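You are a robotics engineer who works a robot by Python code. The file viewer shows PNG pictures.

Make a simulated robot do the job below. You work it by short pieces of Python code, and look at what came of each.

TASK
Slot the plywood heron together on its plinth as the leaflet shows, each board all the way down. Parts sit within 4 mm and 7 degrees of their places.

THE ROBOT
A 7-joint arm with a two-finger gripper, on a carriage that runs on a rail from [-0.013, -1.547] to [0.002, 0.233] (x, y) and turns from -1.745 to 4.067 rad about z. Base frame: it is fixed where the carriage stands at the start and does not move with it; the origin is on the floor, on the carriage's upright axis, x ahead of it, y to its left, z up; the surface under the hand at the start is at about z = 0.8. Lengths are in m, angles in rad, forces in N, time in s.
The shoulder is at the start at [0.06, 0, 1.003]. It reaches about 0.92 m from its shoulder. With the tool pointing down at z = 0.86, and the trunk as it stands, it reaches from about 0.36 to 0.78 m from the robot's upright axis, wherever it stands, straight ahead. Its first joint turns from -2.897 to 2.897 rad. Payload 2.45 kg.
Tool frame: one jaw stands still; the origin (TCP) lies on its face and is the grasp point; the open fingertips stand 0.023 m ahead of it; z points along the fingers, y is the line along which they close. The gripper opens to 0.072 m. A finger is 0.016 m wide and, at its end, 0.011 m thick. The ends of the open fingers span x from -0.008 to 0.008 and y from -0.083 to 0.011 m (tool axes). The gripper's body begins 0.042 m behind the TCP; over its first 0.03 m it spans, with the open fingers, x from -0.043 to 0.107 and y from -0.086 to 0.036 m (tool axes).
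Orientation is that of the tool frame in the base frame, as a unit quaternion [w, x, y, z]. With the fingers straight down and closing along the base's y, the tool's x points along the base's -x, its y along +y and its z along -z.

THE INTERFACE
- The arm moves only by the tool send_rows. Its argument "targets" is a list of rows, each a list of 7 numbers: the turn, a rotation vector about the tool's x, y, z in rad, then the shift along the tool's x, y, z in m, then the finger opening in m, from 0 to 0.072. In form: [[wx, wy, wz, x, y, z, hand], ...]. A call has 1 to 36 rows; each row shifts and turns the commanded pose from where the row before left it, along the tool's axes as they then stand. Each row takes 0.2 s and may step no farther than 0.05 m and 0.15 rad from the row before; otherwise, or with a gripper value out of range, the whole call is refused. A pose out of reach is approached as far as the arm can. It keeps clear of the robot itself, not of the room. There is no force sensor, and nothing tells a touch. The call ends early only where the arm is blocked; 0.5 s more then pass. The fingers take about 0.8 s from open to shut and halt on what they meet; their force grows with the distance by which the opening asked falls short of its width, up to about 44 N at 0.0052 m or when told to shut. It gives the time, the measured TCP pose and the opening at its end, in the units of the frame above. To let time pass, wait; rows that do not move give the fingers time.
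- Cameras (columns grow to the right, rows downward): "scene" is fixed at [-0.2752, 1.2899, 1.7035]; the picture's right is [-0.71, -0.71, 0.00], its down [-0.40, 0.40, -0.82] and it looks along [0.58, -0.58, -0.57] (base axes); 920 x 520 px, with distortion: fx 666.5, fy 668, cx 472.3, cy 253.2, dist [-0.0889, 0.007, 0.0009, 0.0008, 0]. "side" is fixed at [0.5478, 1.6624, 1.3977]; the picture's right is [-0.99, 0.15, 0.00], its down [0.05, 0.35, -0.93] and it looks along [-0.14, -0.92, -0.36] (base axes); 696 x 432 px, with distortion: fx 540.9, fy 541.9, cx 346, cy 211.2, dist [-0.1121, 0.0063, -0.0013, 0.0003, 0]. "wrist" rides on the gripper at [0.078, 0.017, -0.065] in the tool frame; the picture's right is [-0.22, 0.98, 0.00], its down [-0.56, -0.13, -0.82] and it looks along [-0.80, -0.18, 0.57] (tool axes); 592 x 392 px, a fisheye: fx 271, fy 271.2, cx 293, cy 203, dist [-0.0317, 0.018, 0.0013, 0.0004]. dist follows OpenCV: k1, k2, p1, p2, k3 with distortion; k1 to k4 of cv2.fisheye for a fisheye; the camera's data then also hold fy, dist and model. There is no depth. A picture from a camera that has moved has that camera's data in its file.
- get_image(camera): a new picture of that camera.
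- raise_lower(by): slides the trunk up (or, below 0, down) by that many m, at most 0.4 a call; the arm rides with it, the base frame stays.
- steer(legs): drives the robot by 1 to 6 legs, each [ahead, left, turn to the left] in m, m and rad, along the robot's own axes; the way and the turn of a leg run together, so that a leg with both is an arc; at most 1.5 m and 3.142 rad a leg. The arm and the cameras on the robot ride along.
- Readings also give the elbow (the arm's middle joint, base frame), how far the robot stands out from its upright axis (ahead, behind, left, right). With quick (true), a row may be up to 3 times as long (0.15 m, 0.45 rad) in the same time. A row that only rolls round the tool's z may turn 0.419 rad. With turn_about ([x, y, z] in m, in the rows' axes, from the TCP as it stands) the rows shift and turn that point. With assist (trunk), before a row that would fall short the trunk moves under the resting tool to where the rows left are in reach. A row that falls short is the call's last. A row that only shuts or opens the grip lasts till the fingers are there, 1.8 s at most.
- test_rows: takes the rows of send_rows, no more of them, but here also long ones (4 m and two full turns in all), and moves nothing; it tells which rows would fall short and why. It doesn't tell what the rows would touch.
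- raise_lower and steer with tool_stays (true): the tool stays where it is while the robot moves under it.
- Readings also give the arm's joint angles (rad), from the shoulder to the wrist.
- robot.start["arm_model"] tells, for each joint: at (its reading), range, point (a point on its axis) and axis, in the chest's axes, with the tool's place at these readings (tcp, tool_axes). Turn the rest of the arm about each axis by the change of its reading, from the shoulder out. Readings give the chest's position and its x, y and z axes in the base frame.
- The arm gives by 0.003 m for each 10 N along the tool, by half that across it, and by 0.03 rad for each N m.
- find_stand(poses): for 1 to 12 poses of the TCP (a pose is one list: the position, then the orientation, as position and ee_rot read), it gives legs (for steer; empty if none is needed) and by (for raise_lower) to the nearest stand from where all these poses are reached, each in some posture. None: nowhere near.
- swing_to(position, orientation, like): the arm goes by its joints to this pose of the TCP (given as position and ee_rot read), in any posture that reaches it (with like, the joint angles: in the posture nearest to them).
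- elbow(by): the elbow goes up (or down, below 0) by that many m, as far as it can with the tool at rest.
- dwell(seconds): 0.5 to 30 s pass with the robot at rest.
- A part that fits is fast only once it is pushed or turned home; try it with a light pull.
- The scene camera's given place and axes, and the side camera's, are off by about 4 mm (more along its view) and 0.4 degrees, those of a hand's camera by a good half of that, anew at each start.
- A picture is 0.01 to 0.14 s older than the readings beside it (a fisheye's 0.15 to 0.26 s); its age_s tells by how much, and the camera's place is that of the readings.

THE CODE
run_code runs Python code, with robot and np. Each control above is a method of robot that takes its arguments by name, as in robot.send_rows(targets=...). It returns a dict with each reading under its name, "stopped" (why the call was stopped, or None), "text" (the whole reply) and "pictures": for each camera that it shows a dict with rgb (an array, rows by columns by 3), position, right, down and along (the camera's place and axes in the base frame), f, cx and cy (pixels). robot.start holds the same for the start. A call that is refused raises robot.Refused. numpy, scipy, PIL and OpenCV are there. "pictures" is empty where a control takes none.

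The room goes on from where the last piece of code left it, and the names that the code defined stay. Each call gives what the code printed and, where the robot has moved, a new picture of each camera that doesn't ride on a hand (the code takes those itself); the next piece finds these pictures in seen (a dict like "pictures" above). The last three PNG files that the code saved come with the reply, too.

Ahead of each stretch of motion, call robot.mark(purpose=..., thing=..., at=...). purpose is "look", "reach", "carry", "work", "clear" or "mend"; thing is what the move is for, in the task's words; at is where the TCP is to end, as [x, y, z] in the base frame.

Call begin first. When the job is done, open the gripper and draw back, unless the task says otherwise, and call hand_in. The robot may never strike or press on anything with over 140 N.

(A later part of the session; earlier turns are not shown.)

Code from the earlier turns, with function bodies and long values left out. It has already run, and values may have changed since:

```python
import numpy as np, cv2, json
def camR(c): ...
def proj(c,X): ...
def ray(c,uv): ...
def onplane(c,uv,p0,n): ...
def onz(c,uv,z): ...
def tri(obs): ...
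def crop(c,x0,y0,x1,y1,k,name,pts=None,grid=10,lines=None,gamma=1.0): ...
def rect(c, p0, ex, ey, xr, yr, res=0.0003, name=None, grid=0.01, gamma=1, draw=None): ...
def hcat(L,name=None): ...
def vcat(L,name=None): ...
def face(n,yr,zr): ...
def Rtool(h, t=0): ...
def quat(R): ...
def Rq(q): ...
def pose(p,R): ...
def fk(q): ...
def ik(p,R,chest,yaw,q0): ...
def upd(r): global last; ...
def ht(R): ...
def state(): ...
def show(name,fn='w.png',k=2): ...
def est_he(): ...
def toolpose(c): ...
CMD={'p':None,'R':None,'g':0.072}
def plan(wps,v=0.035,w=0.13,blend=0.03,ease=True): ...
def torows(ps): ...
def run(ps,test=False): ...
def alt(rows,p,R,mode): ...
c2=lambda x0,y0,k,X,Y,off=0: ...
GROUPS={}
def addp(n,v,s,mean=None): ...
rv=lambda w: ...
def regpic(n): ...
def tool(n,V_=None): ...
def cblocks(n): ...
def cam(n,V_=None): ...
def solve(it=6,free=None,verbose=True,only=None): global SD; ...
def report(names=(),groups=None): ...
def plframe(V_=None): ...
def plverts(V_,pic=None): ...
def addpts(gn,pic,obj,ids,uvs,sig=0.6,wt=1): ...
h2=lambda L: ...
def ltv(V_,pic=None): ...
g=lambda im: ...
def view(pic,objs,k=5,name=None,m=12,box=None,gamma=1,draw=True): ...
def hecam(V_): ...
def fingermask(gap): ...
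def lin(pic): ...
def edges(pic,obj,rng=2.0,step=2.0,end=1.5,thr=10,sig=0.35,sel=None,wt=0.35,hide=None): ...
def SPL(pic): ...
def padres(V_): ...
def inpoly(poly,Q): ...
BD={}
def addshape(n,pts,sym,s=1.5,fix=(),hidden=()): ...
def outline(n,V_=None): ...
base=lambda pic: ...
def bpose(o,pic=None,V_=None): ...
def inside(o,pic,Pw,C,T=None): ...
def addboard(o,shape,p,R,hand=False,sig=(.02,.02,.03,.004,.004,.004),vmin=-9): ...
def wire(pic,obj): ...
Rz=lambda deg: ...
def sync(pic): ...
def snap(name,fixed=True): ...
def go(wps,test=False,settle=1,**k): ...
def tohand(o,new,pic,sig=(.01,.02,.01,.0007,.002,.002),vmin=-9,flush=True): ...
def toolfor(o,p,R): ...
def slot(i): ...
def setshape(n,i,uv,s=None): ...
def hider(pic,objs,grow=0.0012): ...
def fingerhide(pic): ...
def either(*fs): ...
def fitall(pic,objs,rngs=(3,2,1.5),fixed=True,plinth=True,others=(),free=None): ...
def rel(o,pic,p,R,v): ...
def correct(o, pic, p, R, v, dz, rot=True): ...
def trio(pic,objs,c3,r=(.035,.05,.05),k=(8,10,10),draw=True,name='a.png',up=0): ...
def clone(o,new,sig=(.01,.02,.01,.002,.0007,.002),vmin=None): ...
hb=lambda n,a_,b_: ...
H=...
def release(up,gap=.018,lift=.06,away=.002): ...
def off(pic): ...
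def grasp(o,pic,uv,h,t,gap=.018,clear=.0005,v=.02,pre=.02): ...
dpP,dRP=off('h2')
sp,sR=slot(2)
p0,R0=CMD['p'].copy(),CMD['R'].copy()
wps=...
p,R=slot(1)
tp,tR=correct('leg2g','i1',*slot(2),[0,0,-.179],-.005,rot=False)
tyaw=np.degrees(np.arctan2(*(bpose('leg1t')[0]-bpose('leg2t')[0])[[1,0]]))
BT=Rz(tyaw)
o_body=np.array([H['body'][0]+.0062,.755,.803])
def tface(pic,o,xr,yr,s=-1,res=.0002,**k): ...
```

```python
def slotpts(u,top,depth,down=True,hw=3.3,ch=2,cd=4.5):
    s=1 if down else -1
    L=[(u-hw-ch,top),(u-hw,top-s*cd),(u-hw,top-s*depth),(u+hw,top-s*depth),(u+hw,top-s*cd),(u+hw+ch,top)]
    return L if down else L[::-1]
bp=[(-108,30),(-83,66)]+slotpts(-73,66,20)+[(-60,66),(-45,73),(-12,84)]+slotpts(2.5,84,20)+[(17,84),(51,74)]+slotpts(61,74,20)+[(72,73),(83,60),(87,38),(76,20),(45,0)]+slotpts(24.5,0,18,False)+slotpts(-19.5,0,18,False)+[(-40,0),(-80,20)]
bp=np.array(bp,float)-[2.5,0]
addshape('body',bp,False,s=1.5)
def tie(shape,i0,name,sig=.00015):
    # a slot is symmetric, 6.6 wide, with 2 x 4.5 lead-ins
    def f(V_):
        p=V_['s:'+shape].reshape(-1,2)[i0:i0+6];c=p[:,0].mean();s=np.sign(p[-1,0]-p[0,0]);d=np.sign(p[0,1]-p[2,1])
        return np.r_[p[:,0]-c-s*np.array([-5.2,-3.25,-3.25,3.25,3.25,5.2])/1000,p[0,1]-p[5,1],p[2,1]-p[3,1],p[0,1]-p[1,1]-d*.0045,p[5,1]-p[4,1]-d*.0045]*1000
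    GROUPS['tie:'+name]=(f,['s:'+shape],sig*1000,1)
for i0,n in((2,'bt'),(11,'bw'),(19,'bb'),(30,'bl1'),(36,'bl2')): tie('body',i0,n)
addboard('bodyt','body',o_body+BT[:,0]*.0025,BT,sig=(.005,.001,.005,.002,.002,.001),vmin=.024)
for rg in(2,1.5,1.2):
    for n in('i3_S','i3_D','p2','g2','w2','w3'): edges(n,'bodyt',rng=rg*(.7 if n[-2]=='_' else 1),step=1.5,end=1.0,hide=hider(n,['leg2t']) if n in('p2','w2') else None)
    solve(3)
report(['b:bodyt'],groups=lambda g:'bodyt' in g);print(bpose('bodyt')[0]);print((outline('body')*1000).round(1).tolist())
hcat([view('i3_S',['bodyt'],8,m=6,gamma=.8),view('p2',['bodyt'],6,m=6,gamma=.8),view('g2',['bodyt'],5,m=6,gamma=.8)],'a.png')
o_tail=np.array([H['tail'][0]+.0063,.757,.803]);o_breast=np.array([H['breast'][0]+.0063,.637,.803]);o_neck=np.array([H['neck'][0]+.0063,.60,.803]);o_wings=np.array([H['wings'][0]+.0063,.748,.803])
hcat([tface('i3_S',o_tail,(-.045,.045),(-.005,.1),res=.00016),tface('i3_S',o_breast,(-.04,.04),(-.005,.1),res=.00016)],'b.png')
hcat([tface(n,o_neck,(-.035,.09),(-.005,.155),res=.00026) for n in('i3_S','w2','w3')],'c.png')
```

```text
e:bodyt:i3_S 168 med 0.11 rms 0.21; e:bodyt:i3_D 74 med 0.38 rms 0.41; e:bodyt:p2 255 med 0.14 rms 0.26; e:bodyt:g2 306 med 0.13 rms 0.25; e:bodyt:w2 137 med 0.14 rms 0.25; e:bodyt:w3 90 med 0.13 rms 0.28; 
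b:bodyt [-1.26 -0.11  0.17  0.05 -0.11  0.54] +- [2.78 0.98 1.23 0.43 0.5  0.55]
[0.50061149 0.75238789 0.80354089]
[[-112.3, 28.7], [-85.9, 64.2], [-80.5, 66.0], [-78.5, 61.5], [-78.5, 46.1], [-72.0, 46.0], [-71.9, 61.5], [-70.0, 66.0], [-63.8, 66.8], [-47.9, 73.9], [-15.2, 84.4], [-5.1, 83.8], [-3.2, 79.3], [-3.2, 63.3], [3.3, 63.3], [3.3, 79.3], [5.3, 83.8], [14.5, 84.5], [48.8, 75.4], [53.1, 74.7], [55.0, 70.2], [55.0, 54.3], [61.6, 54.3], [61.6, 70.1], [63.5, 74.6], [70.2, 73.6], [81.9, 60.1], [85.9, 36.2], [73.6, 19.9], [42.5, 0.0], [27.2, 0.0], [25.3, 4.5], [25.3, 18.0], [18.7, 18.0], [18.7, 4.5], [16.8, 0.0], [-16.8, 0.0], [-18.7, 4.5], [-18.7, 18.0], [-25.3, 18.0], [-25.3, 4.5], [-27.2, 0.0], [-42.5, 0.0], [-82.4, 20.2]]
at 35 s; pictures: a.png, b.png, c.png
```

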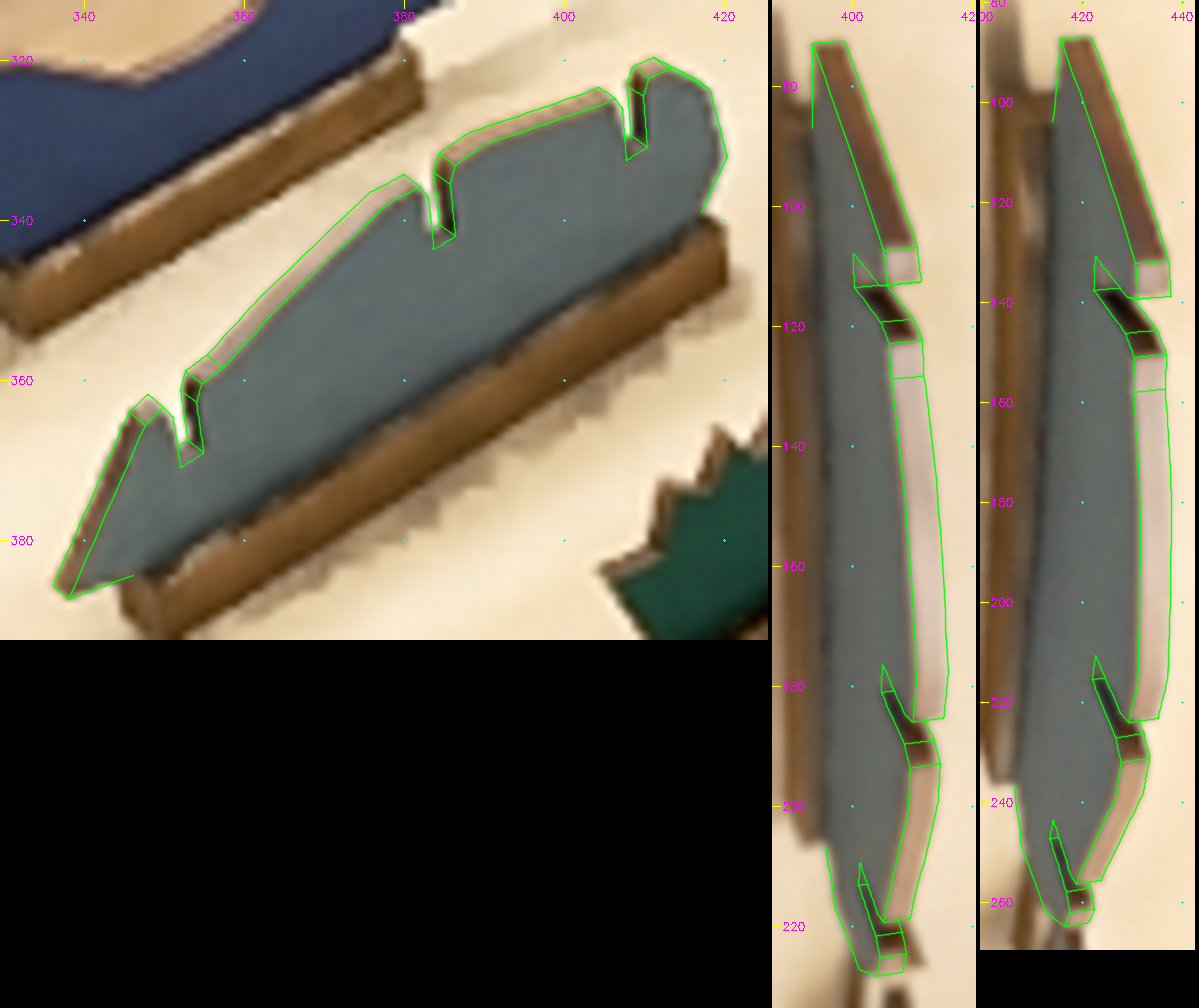

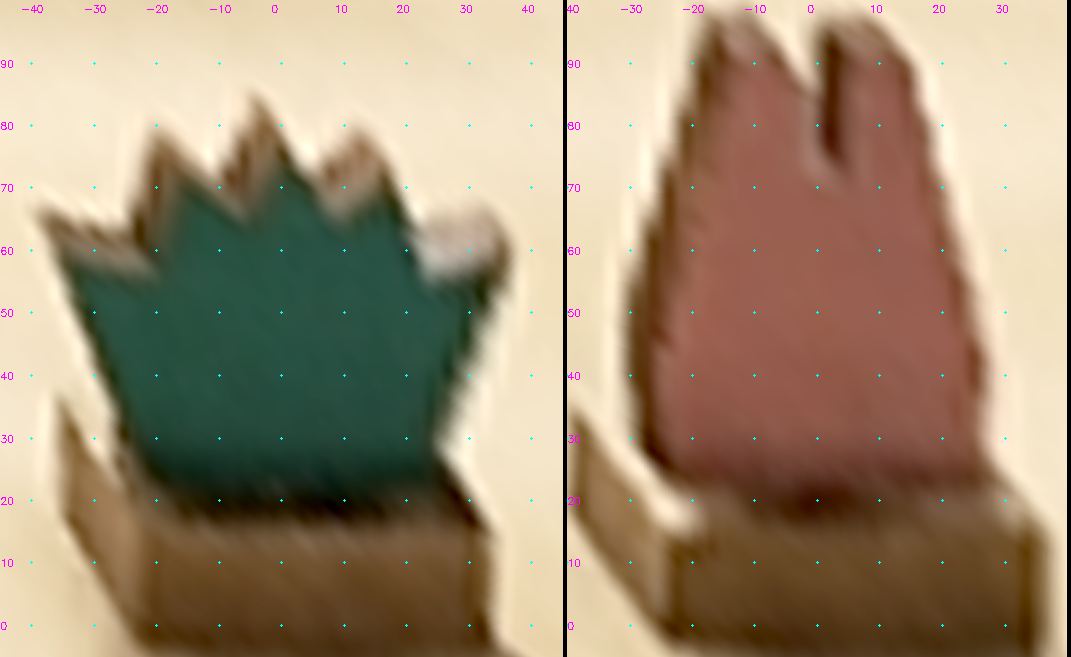

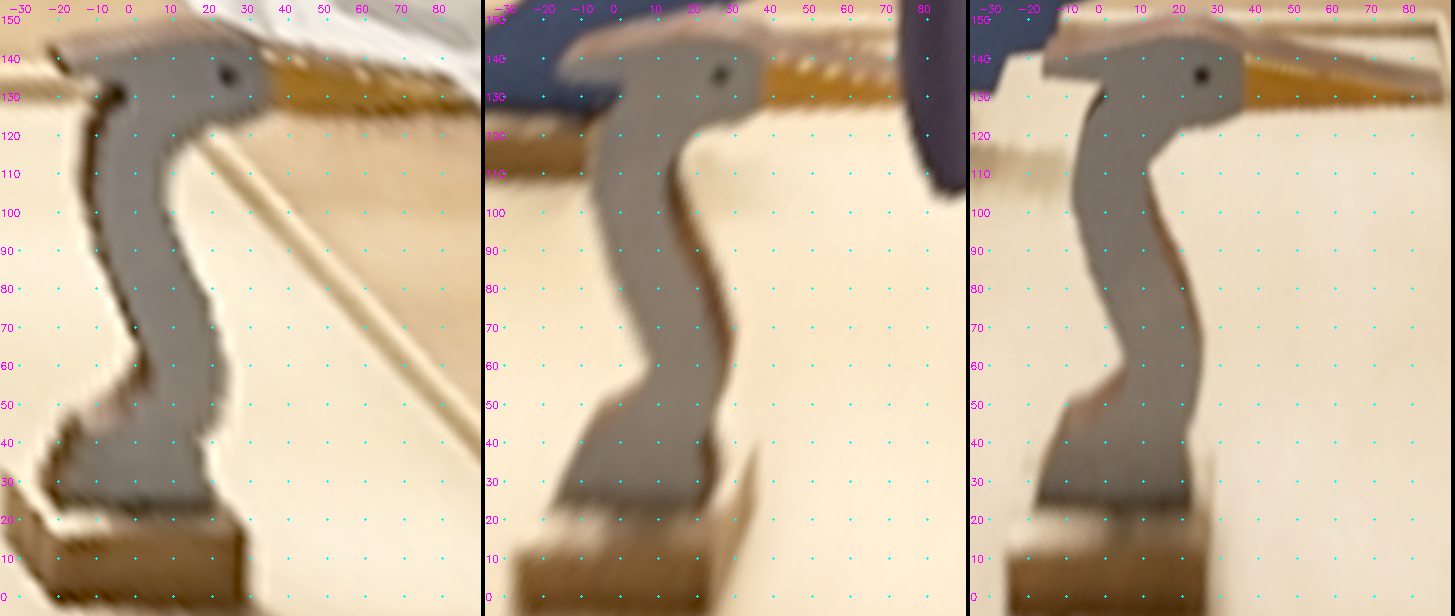

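```python
def leave(thing,up,gap=.018,lift=.06):
    c0,Rc=CMD['p'].copy(),CMD['R'].copy();ny=Rc[:,1]
    robot.mark(purpose='clear',thing=thing,at=[float(v) for v in c0+dpP+[0,0,lift]])
    ps,c1,Rc=release(up,gap);run(ps)
    return [(c1+[0,0,.006]+ny*.003,Rc,gap),(c1+[0,0,lift]+ny*.003,Rc,gap)]
dpT,dRT=off('g2');dpT=np.array([-.0008,.0007,.001])
bpos,bR=bpose('bodyt');hT=tyaw
gb=bpos+bR@[.002,.003,.070]
w0=leave('second leg',.0035)
robot.mark(purpose='reach',thing='body',at=[float(v) for v in gb])
Rg=Rtool(hT,15)
wps=w0+[(np.array([.505,.42,1.035]),Rtool(-118,15),.022),(gb+[.004,-.04,.10]-dpT,Rg,.022),(gb+[.004,0,.048]-dpT,Rg,.022)]
go(wps,v=.04,blend=.02,settle=1)
snap('p3');show('p3','a.png')
for rg in(4,2.5,1.5):
    edges('p3','bodyt',rng=rg,step=1.5,end=1.2);solve(3)
report(['he','b:bodyt','p:p3'],groups=lambda g:'bodyt' in g);print(bpose('bodyt')[0]);off('p3')
view('p3',['bodyt'],4,'b.png',m=6,gamma=.7)
```

```text
true-cmd [0.25 1.47 1.37] [-0.   1.4 -1.3]
rows 2 err mm [-2.5  0.5 -0.8] rot mrad [ 0.6  1.7 -1.9]
t 35.5 p [0.5087, 0.2704, 0.9685] h/t/roll (np.float64(-137.18), np.float64(15.02), np.float64(0.09)) gap 0.0183 q [-0.019, 0.496, -0.822, 2.063, 0.651, 0.88, 1.347]
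rows 18 err mm [-0.4 -0.9 -2.4] rot mrad [-2.4  4.4 -6.9]
t 39.4 p [0.5081, 0.7488, 0.9181] h/t/roll (np.float64(-90.05), np.float64(14.86), np.float64(-0.25)) gap 0.0219 q [-0.468, 0.939, -0.517, 1.236, 0.433, 1.155, 1.587]
e:bodyt:i3_S 168 med 0.12 rms 0.21; e:bodyt:i3_D 74 med 0.38 rms 0.43; e:bodyt:p2 255 med 0.14 rms 0.27; e:bodyt:g2 306 med 0.12 rms 0.25; e:bodyt:w2 137 med 0.12 rms 0.26; e:bodyt:w3 90 med 0.13 rms 0.28; e:bodyt:p3 165 med 0.14 rms 0.37; 
he [-1.36  3.97 -6.09 -0.88  1.32  1.63] +- [0.79 0.8  0.92 0.32 0.25 0.42]
b:bodyt [ 2.4  -0.24 -0.83  0.28 -0.08  0.32] +- [2.37 0.98 1.08 0.39 0.48 0.54]
p:p3 [ 0.21  0.51  0.87  0.04 -0.28  0.38] +- [1.19 1.18 1.05 0.32 0.37 0.49]
[0.50084721 0.75242332 0.80332421]
true-cmd [-0.63 -1.41 -1.62] [-2.9  3.8 -5.5]
at 39 s; pictures: scene, side, a.png, b.png
```

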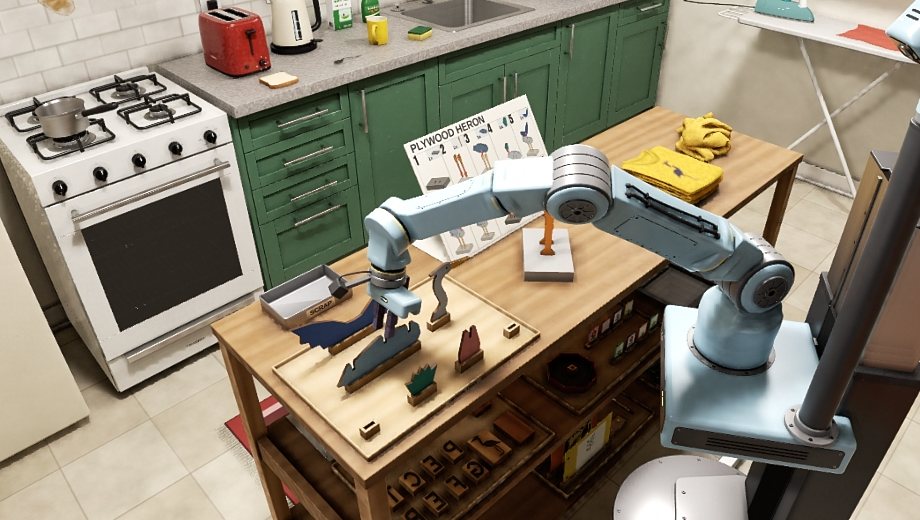

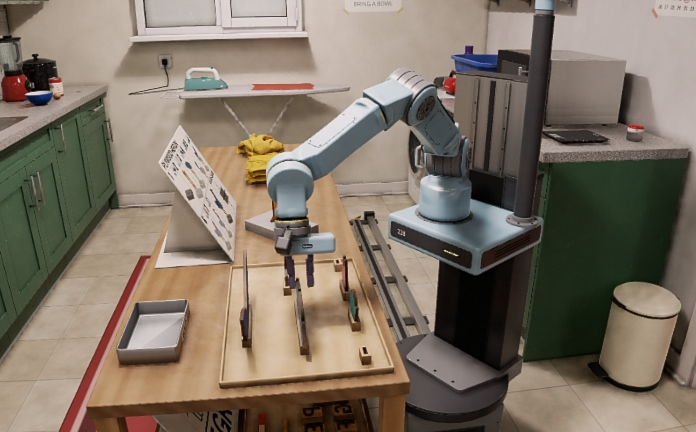

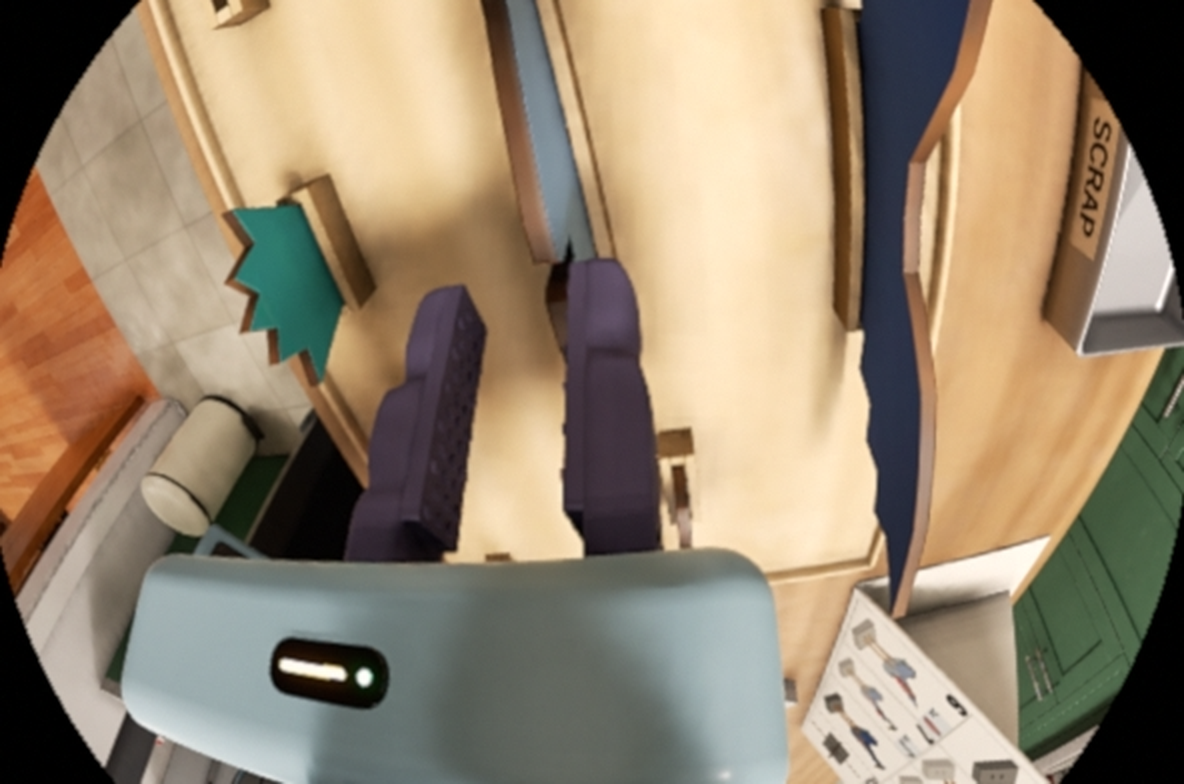

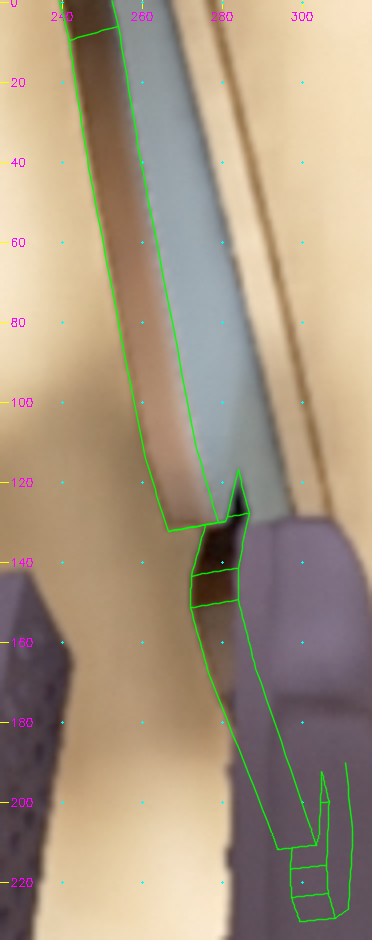

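```python
grasp('bodyt','p3',(.002,.070),hT,15,pre=.018)
snap('g3')
tohand('bodyt','bodyg','g3',vmin=.024)
fitall('g3',['bodyg'],plinth=False,fixed=False)
report(['b:bodyg'],groups=lambda g:'g3' in g);off('g3')
p0,R0=CMD['p'].copy(),CMD['R'].copy()
o,R=plframe()
robot.mark(purpose='carry',thing='body',at=[float(v) for v in o+[0,0,.157-.041+.07]])
go([(p0+[0,0,.06],R0)],v=.025,settle=1)
snap('l3')
bp_,bR_=bpose('bodyg','l3')
def hface(pic,o,xr,yr,res=.0002,**k):
    p,R=bpose(o,pic);c=cam(pic);s=np.sign((c['position']-p)@R[:,1]);return rect(c,p+R[:,1]*s*.003,R[:,0],R[:,2],xr,yr,res=res,gamma=.7,**k)
vcat([hface(n,'bodyg',(-.125,.11),(-.015,.095)) for n in('l3_S','l3')],'b.png');show('l3','a.png')
```

```text
true-cmd [-0.63 -1.41 -1.62] [-2.9  3.8 -5.5]
rows 6 err mm [-0.9 -0.3 -1.2] rot mrad [-2.3  4.  -3. ]
t 41.4 p [0.5039, 0.7516, 0.8737] h/t/roll (np.float64(-89.51), np.float64(15.03), np.float64(-0.02)) gap 0.0059 q [-0.476, 0.995, -0.51, 1.271, 0.524, 1.065, 1.552]
e:bodyg:g3 94 med 0.08 rms 0.12; 
b:bodyg [ 2.39  1.8  -3.43 -0.33 -0.06 -0.04] +- [ 6.28 13.82  4.58  0.98  0.56  1.07]
true-cmd [-1.17  0.32 -1.87] [-1.8  2.5 -3.6]
rows 5 err mm [-0.4 -0.3  0.5] rot mrad [-2.3  4.  -3. ]
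t 42.6 p [0.5044, 0.7516, 0.9354] h/t/roll (np.float64(-89.51), np.float64(15.03), np.float64(-0.02)) gap 0.0059 q [-0.489, 0.923, -0.546, 1.223, 0.428, 1.196, 1.576]
at 43 s; pictures: scene, side, b.png, a.png
```

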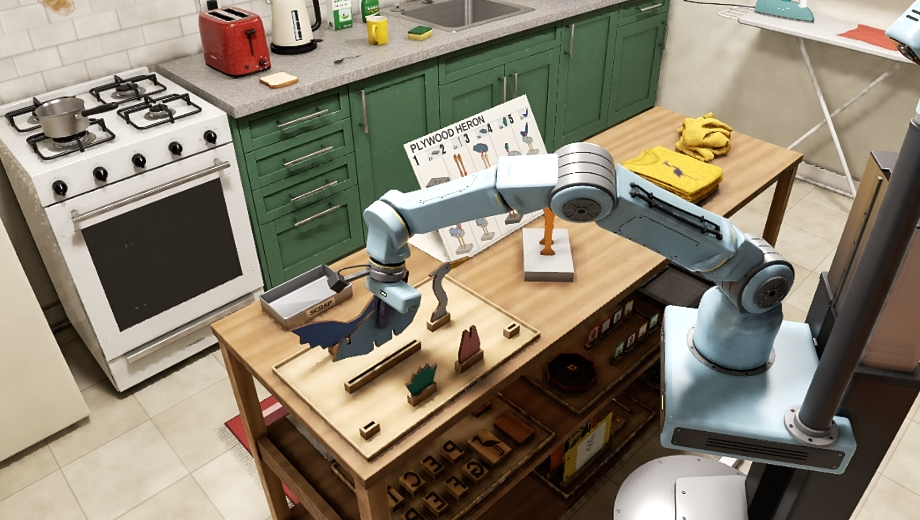

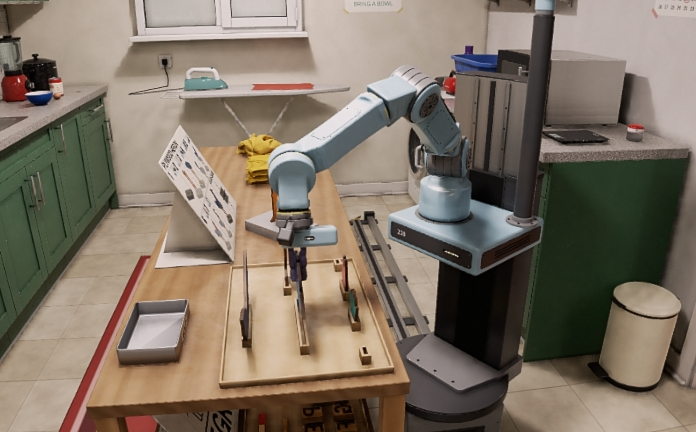

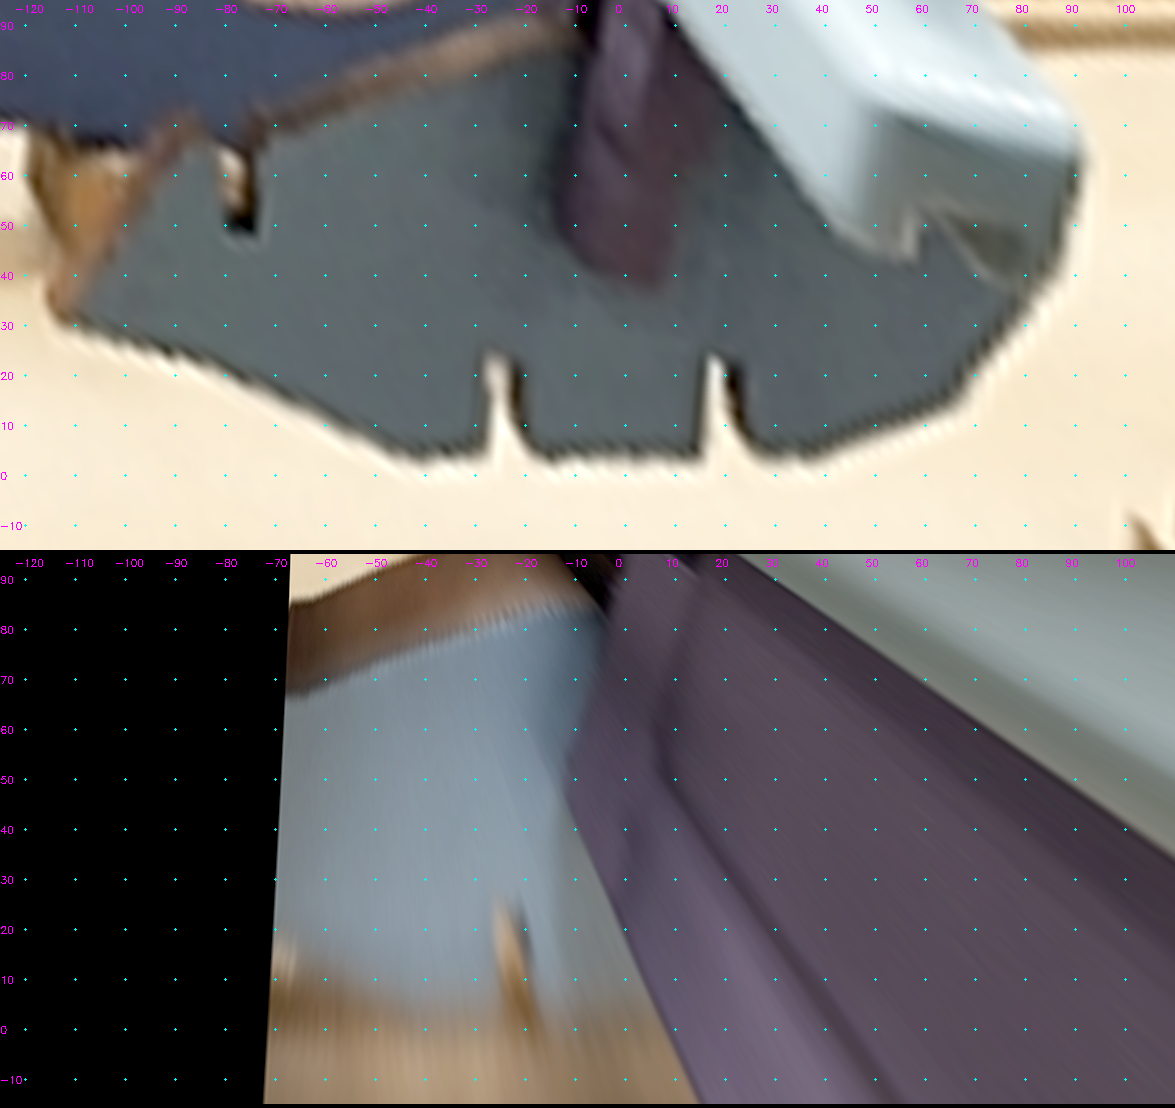

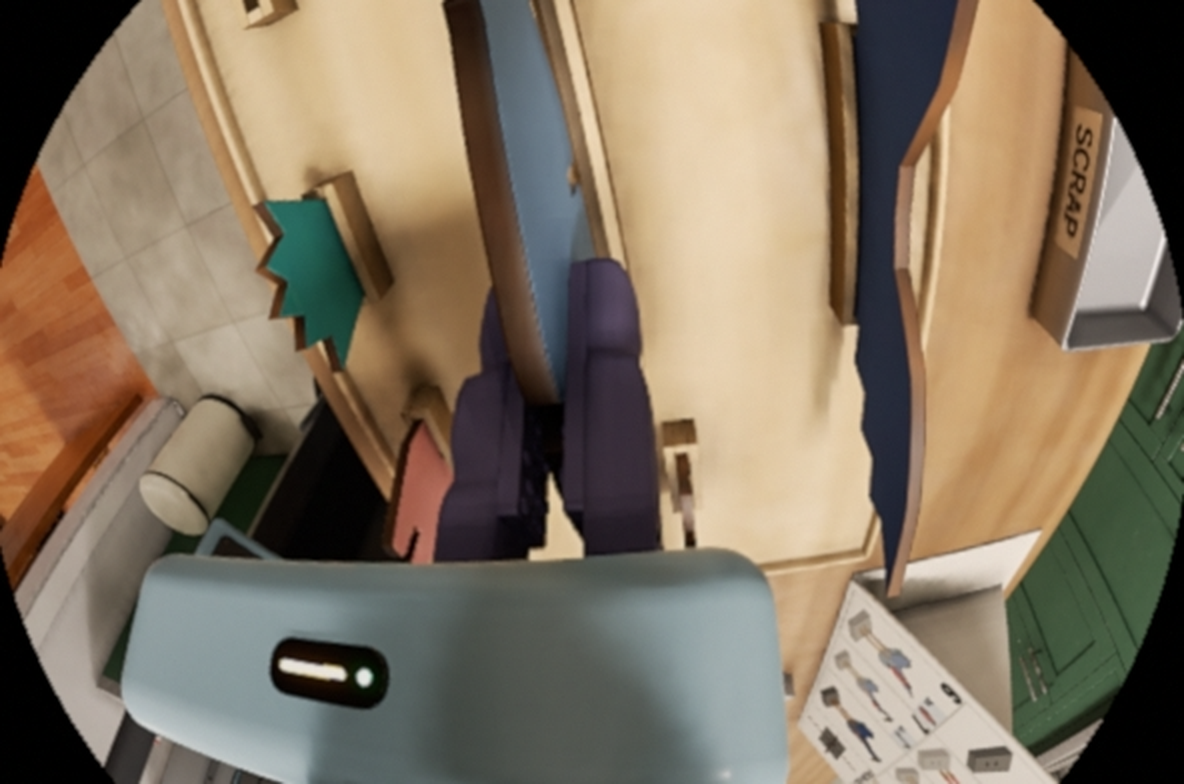

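```python
for i,uv in zip(range(28,44),[(67,14),(39,2.5)]+slotpts(22,2.5,20,False)+slotpts(-22,2.5,20,False)+[(-44,2.5),(-83,21)]): setshape('body',i,uv,1.5)
def f_sp(V_):
    p=V_['s:body'].reshape(-1,2);return np.r_[p[30:36,0].mean()-p[36:42,0].mean()-.044,p[30,1]-p[36,1],p[32,1]-p[38,1],p[29,1]-p[30,1],p[42,1]-p[41,1]]*1000
GROUPS['tie:legs']=(f_sp,['s:body'],.15,1)
BD['bodyg']['vmin']=-9
for rg in(2,1.5,1.2):
    edges('l3','bodyg',rng=rg,step=1.5,end=1);edges('l3_S','bodyg',rng=rg*.7,step=1.2,end=.8,hide=fingerhide('l3_S'));solve(3)
report(['b:bodyg','p:l3'],groups=lambda g:'bodyg' in g);print((outline('body')[28:]*1000).round(1).tolist())
p,R=slot(2);addboard('leg2s','leg',p+[0,0,.1572],R,sig=(.02,.02,.02,.001,.001,.001),vmin=-.156)
for rg in(1.5,1):
    for o_ in('leg1s','leg2s'): edges('p3_S',o_,rng=rg*.7,step=1.5,end=1,hide=either(hider('p3_S',['leg2s'] if o_=='leg1s' else []),lambda P,C,u:u[:,1]<212))
    solve(3)
def bslot(i0): 
    p=outline('body')[i0:i0+6];return p[:,0].mean(),p[0,1],p[2,1]
def bodytarget():
    a,A=bpose('leg1s');b,B=bpose('leg2s');u=a-b;u[2]=0;h=np.degrees(np.arctan2(u[1],u[0]))
    return (a+b)/2,Rz(h)
vb=np.array([(bslot(30)[0]+bslot(36)[0])/2,0,bslot(30)[1]])
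tp_,tR_=bodytarget();print(tp_,np.degrees(np.arctan2(tR_[1,0],tR_[0,0])),vb)
dpP=np.array([-.0024,-.0005,-.0003]);dRP=rv([0,.002,-.002])
tp,tR=toolfor('bodyg',tp_-tR_@vb+[0,0,.005],tR_);tp=tp-dpP;tR=dRP.T@tR
p0,R0=CMD['p'].copy(),CMD['R'].copy()
wps=[(p0+[-.008,-.01,.10],R0),(np.array([.485,.62,1.08]),Rtool(-84,15)),(tp+[-.005,.02,.03],tR),(tp,tR)]
go(wps,test=True)
view('l3_S',['bodyg'],9,'b.png',m=6,gamma=.8)
go(wps,v=.036,blend=.018,settle=2)
snap('j1');show('j1','a.png')
```

```text
e:bodyg:g3 94 med 0.09 rms 0.13; e:bodyg:l3 160 med 0.13 rms 0.22; e:bodyg:l3_S 202 med 0.12 rms 0.25; 
b:bodyg [-3.68  3.28 -4.54 -0.24 -0.44  0.11] +- [1.31 4.21 1.61 0.46 0.21 0.57]
p:l3 [ 0.25  0.26 -0.2   0.69  0.72  0.27] +- [1.19 1.18 1.18 0.47 0.4  0.48]
[[67.4, 13.0], [39.2, 2.1], [27.2, 2.1], [25.3, 6.6], [25.3, 22.1], [18.7, 22.1], [18.7, 6.6], [16.8, 2.1], [-16.8, 2.2], [-18.7, 6.6], [-18.7, 22.1], [-25.2, 22.1], [-25.2, 6.7], [-27.2, 2.2], [-43.9, 2.2], [-83.0, 20.6]]
[0.52098372 0.25531207 0.98406097] -46.96934486639433 [2.55677665e-05 0.00000000e+00 2.14220026e-03]
21 every row is in reach
rows 21 err mm [-0.9 -1.1 -1.1] rot mrad [ 4.4  4.4 -9.1]
t 47.0 p [0.5247, 0.257, 1.056] h/t/roll (np.float64(-47.12), np.float64(15.16), np.float64(0.28)) gap 0.0059 q [0.293, 0.466, -0.492, 1.651, -0.08, 1.567, 0.016]
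at 47 s; pictures: scene, side, b.png, a.png
```

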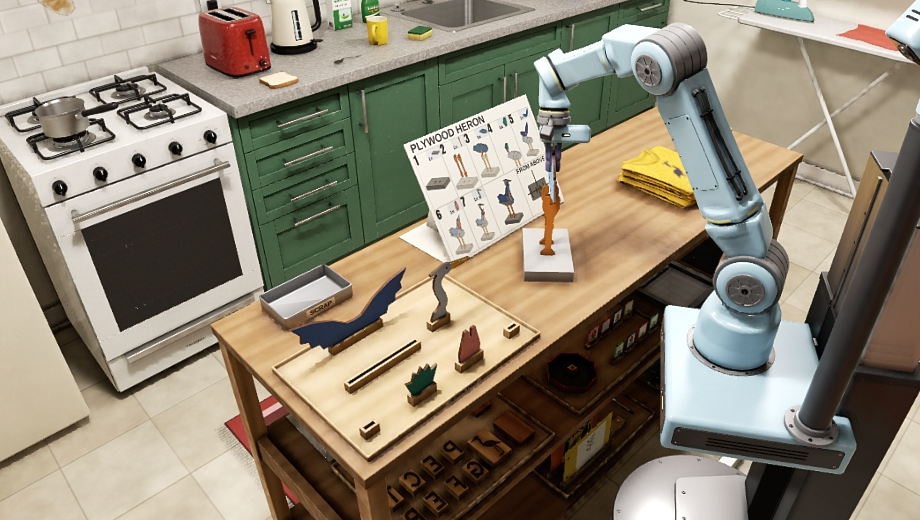

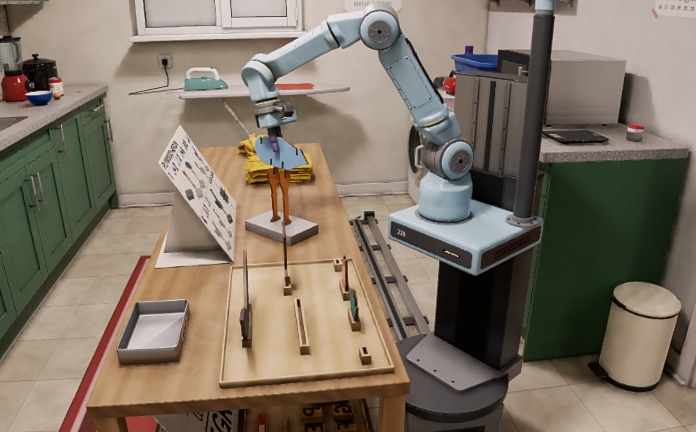

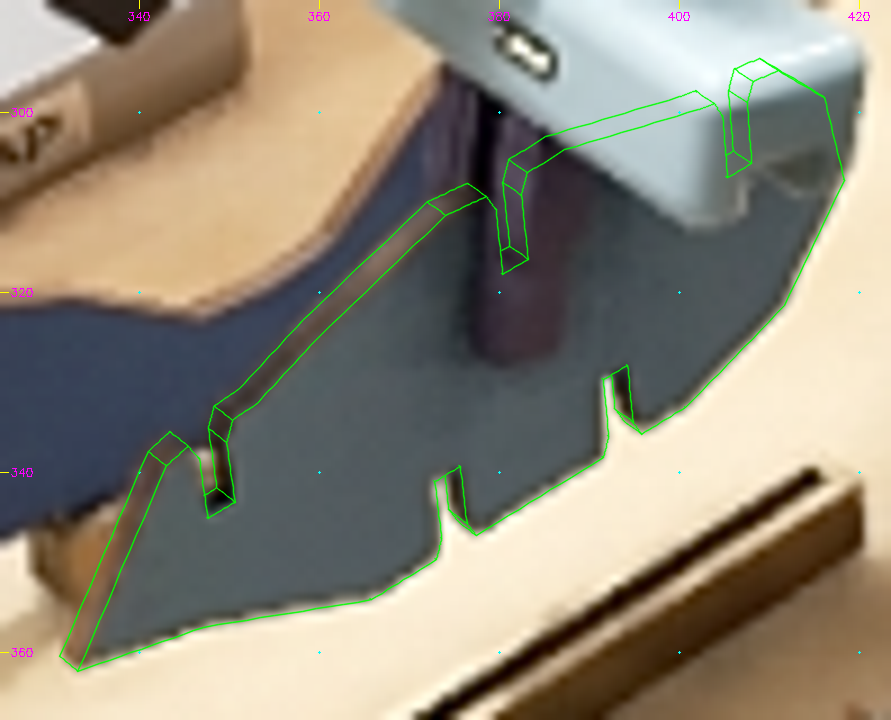

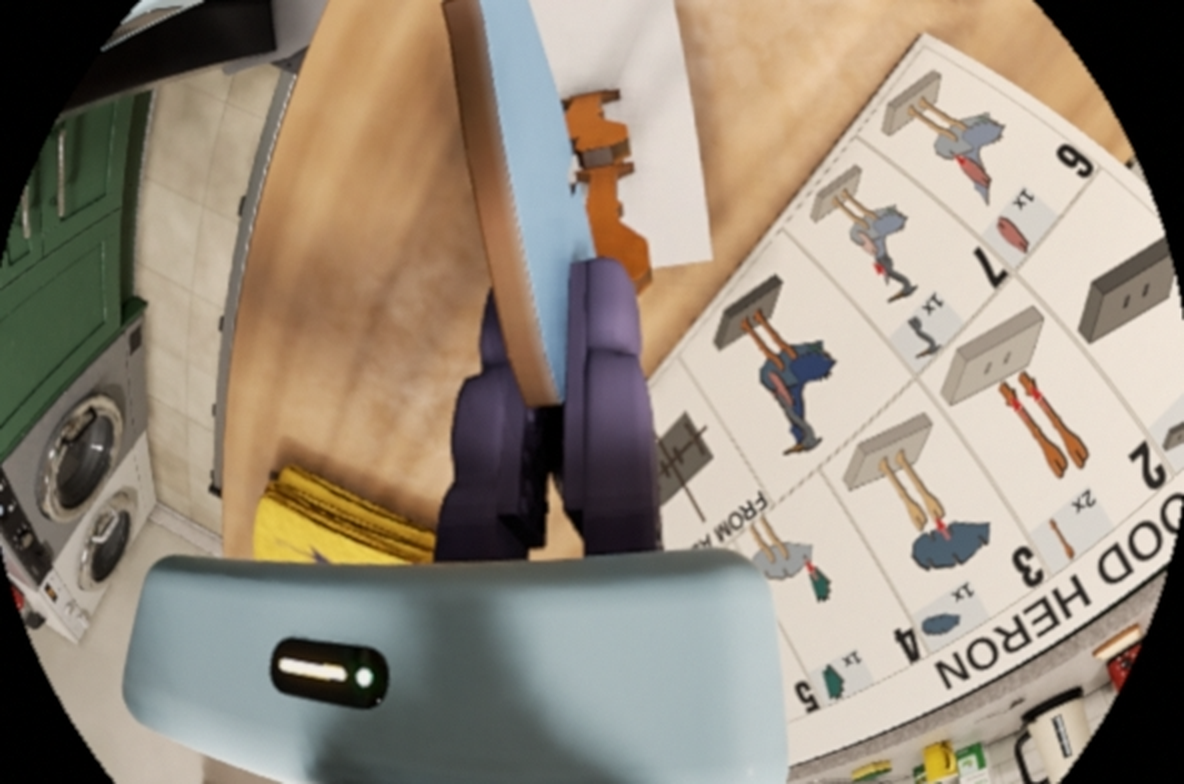

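```python
fitall('j1',['bodyg','leg1s','leg2s'],rngs=(3,2,1.5))
report(['plinth','b:bodyg','b:leg1s','b:leg2s','p:j1'],groups=lambda g:'j1' in g)
def bodyrel(o,pic):
    tp_,tR_=bodytarget();rel(o,pic,tp_,tR_,vb)
    for l,i0 in(('leg1s',30),('leg2s',36)):
        u,v,_=bslot(i0);rel(o,pic,bpose(l)[0],tR_,[u,0,v])
bodyrel('bodyg','j1');off('j1')
vcat([trio('j1',['bodyg','leg1s','leg2s'],bodytarget()[0],r=(.033,.05,.06),k=(4,10,10),draw=dr,name=None) for dr in(True,False)],'a.png')
```

```text
e:plinth:j1 30 med 0.10 rms 0.14; e:bodyg:j1 158 med 0.20 rms 0.28; e:leg1s:j1 100 med 0.20 rms 0.43; e:leg2s:j1 106 med 0.24 rms 0.40; e:plinth:j1_S 82 med 0.10 rms 0.15; e:bodyg:j1_S 80 med 0.33 rms 0.40; e:leg1s:j1_S 57 med 0.17 rms 0.28; e:leg2s:j1_S 104 med 0.18 rms 0.30; e:plinth:j1_D 66 med 0.06 rms 0.13; e:bodyg:j1_D 117 med 0.14 rms 0.22; e:leg1s:j1_D 80 med 0.10 rms 0.18; e:leg2s:j1_D 92 med 0.15 rms 0.23; 
plinth [ 521.11  255.37  827.36 -820.92] +- [0.24 0.25 0.42 0.92]
b:bodyg [-2.21  2.67 -3.77 -0.52 -0.27 -0.1 ] +- [1.12 3.81 1.33 0.41 0.19 0.51]
b:leg1s [-0.24  1.29 -4.18 -0.14 -0.18 -0.37] +- [0.93 1.07 1.46 0.25 0.26 0.43]
b:leg2s [  0.39  -1.45 -12.93   0.15   0.13  -0.38] +- [1.71 1.53 8.55 0.26 0.28 0.49]
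p:j1 [ 0.01  0.14 -0.12  0.16  0.3  -0.53] +- [0.95 0.89 1.01 0.31 0.31 0.33]
point off (along, across, up) mm [1.16 0.37 3.7 ] turn mrad [2.4 3.1 4.6]
point off (along, across, up) mm [1.07 0.47 3.55] turn mrad [2.4 3.1 4.6]
point off (along, across, up) mm [1.13 0.27 3.58] turn mrad [2.4 3.1 4.6]
true-cmd [-1.36 -1.16 -1.74] [ 3.3  3.8 -8.9]
at 47 s; pictures: a.png
```

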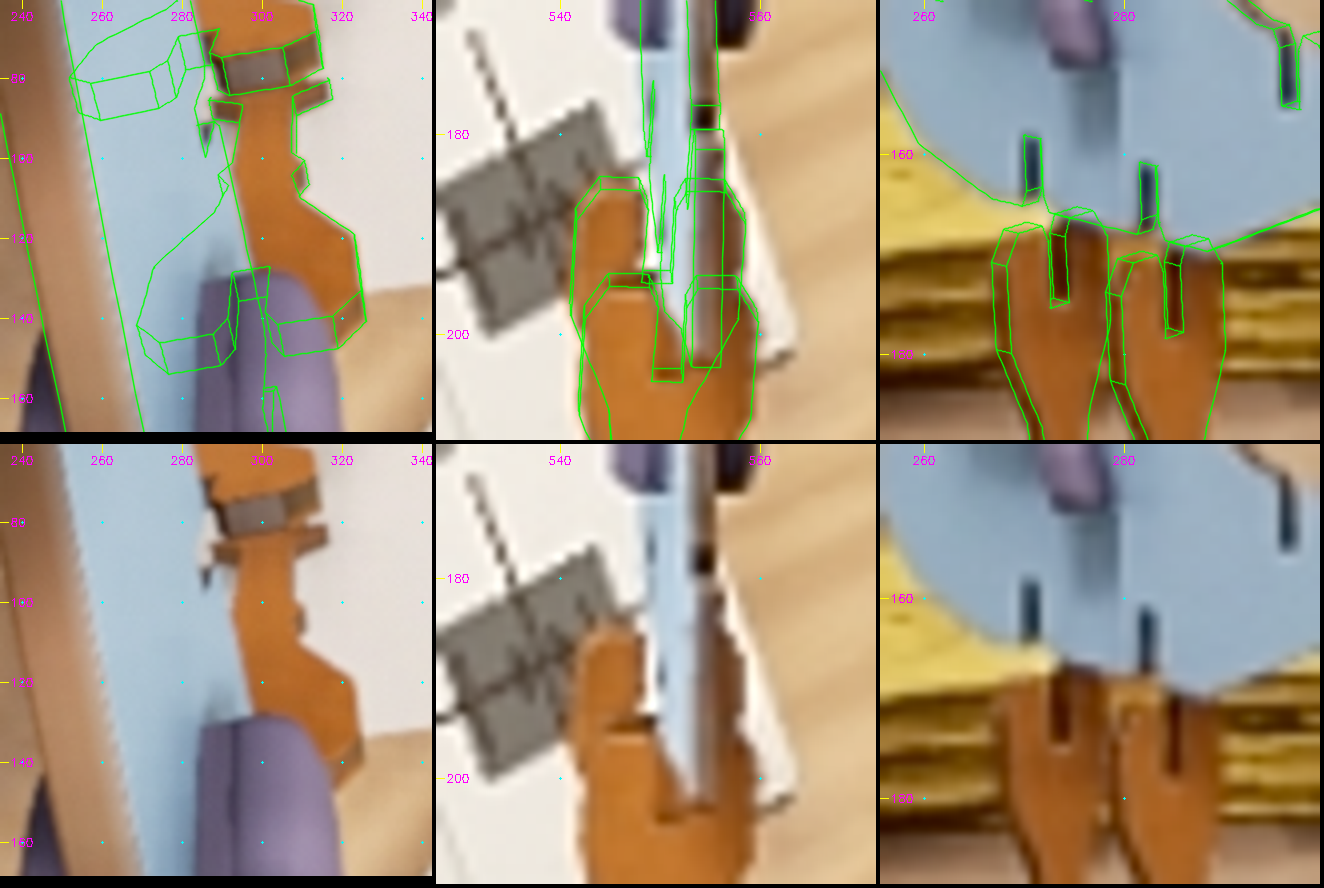

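```python
tp,tR=correct('bodyg','j1',*bodytarget(),vb,-.031,rot=False)
go([(tp+[0,0,.029],tR),(tp,tR)],v=.007,blend=.002,settle=1)
snap('j2');clone('bodyg','bodyh')
fitall('j2',['bodyh','leg1s','leg2s'],rngs=(3,2,1.5))
report(['plinth','b:bodyh','p:j2'],groups=lambda g:'j2' in g)
bodyrel('bodyh','j2');off('j2')
vcat([trio('j2',['bodyh','leg1s','leg2s'],bodytarget()[0],r=(.033,.05,.06),k=(4,10,10),draw=dr,name=None) for dr in(True,False)],'a.png')
```

```text
rows 8 err mm [-1.7 -0.6  0.2] rot mrad [ 4.4  4.4 -9.1]
t 48.6 p [0.5228, 0.2581, 1.0226] h/t/roll (np.float64(-47.12), np.float64(15.16), np.float64(0.28)) gap 0.0059 q [0.293, 0.499, -0.487, 1.71, -0.012, 1.461, 0.024]
e:plinth:j2 30 med 0.18 rms 0.24; e:bodyh:j2 131 med 0.09 rms 0.15; e:leg1s:j2 67 med 0.17 rms 0.43; e:leg2s:j2 122 med 0.22 rms 0.42; e:plinth:j2_S 82 med 0.10 rms 0.15; e:bodyh:j2_S 67 med 0.21 rms 0.35; e:leg1s:j2_S 44 med 0.17 rms 0.29; e:leg2s:j2_S 91 med 0.17 rms 0.31; e:plinth:j2_D 66 med 0.07 rms 0.14; e:bodyh:j2_D 100 med 0.15 rms 0.25; e:leg1s:j2_D 67 med 0.14 rms 0.19; e:leg2s:j2_D 76 med 0.18 rms 0.25; 
plinth [ 521.06  255.24  827.33 -821.07] +- [0.23 0.23 0.42 0.9 ]
b:bodyh [ 1.87 -3.02  2.26  0.09  0.11  0.15] +- [1.46 5.61 1.97 0.47 0.19 0.58]
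p:j2 [ 1.75 -1.15 -0.66  0.54 -0.2   0.24] +- [0.9  0.86 0.97 0.27 0.26 0.33]
point off (along, across, up) mm [ -0.15   0.3  -29.16] turn mrad [6.8 1.7 4. ]
point off (along, across, up) mm [ -0.28   0.39 -29.39] turn mrad [6.8 1.7 4. ]
point off (along, across, up) mm [ -0.19   0.21 -29.28] turn mrad [6.8 1.7 4. ]
true-cmd [-1.38 -1.1   0.21] [  6.2   3.1 -10.6]
at 49 s; pictures: scene, side, a.png
```

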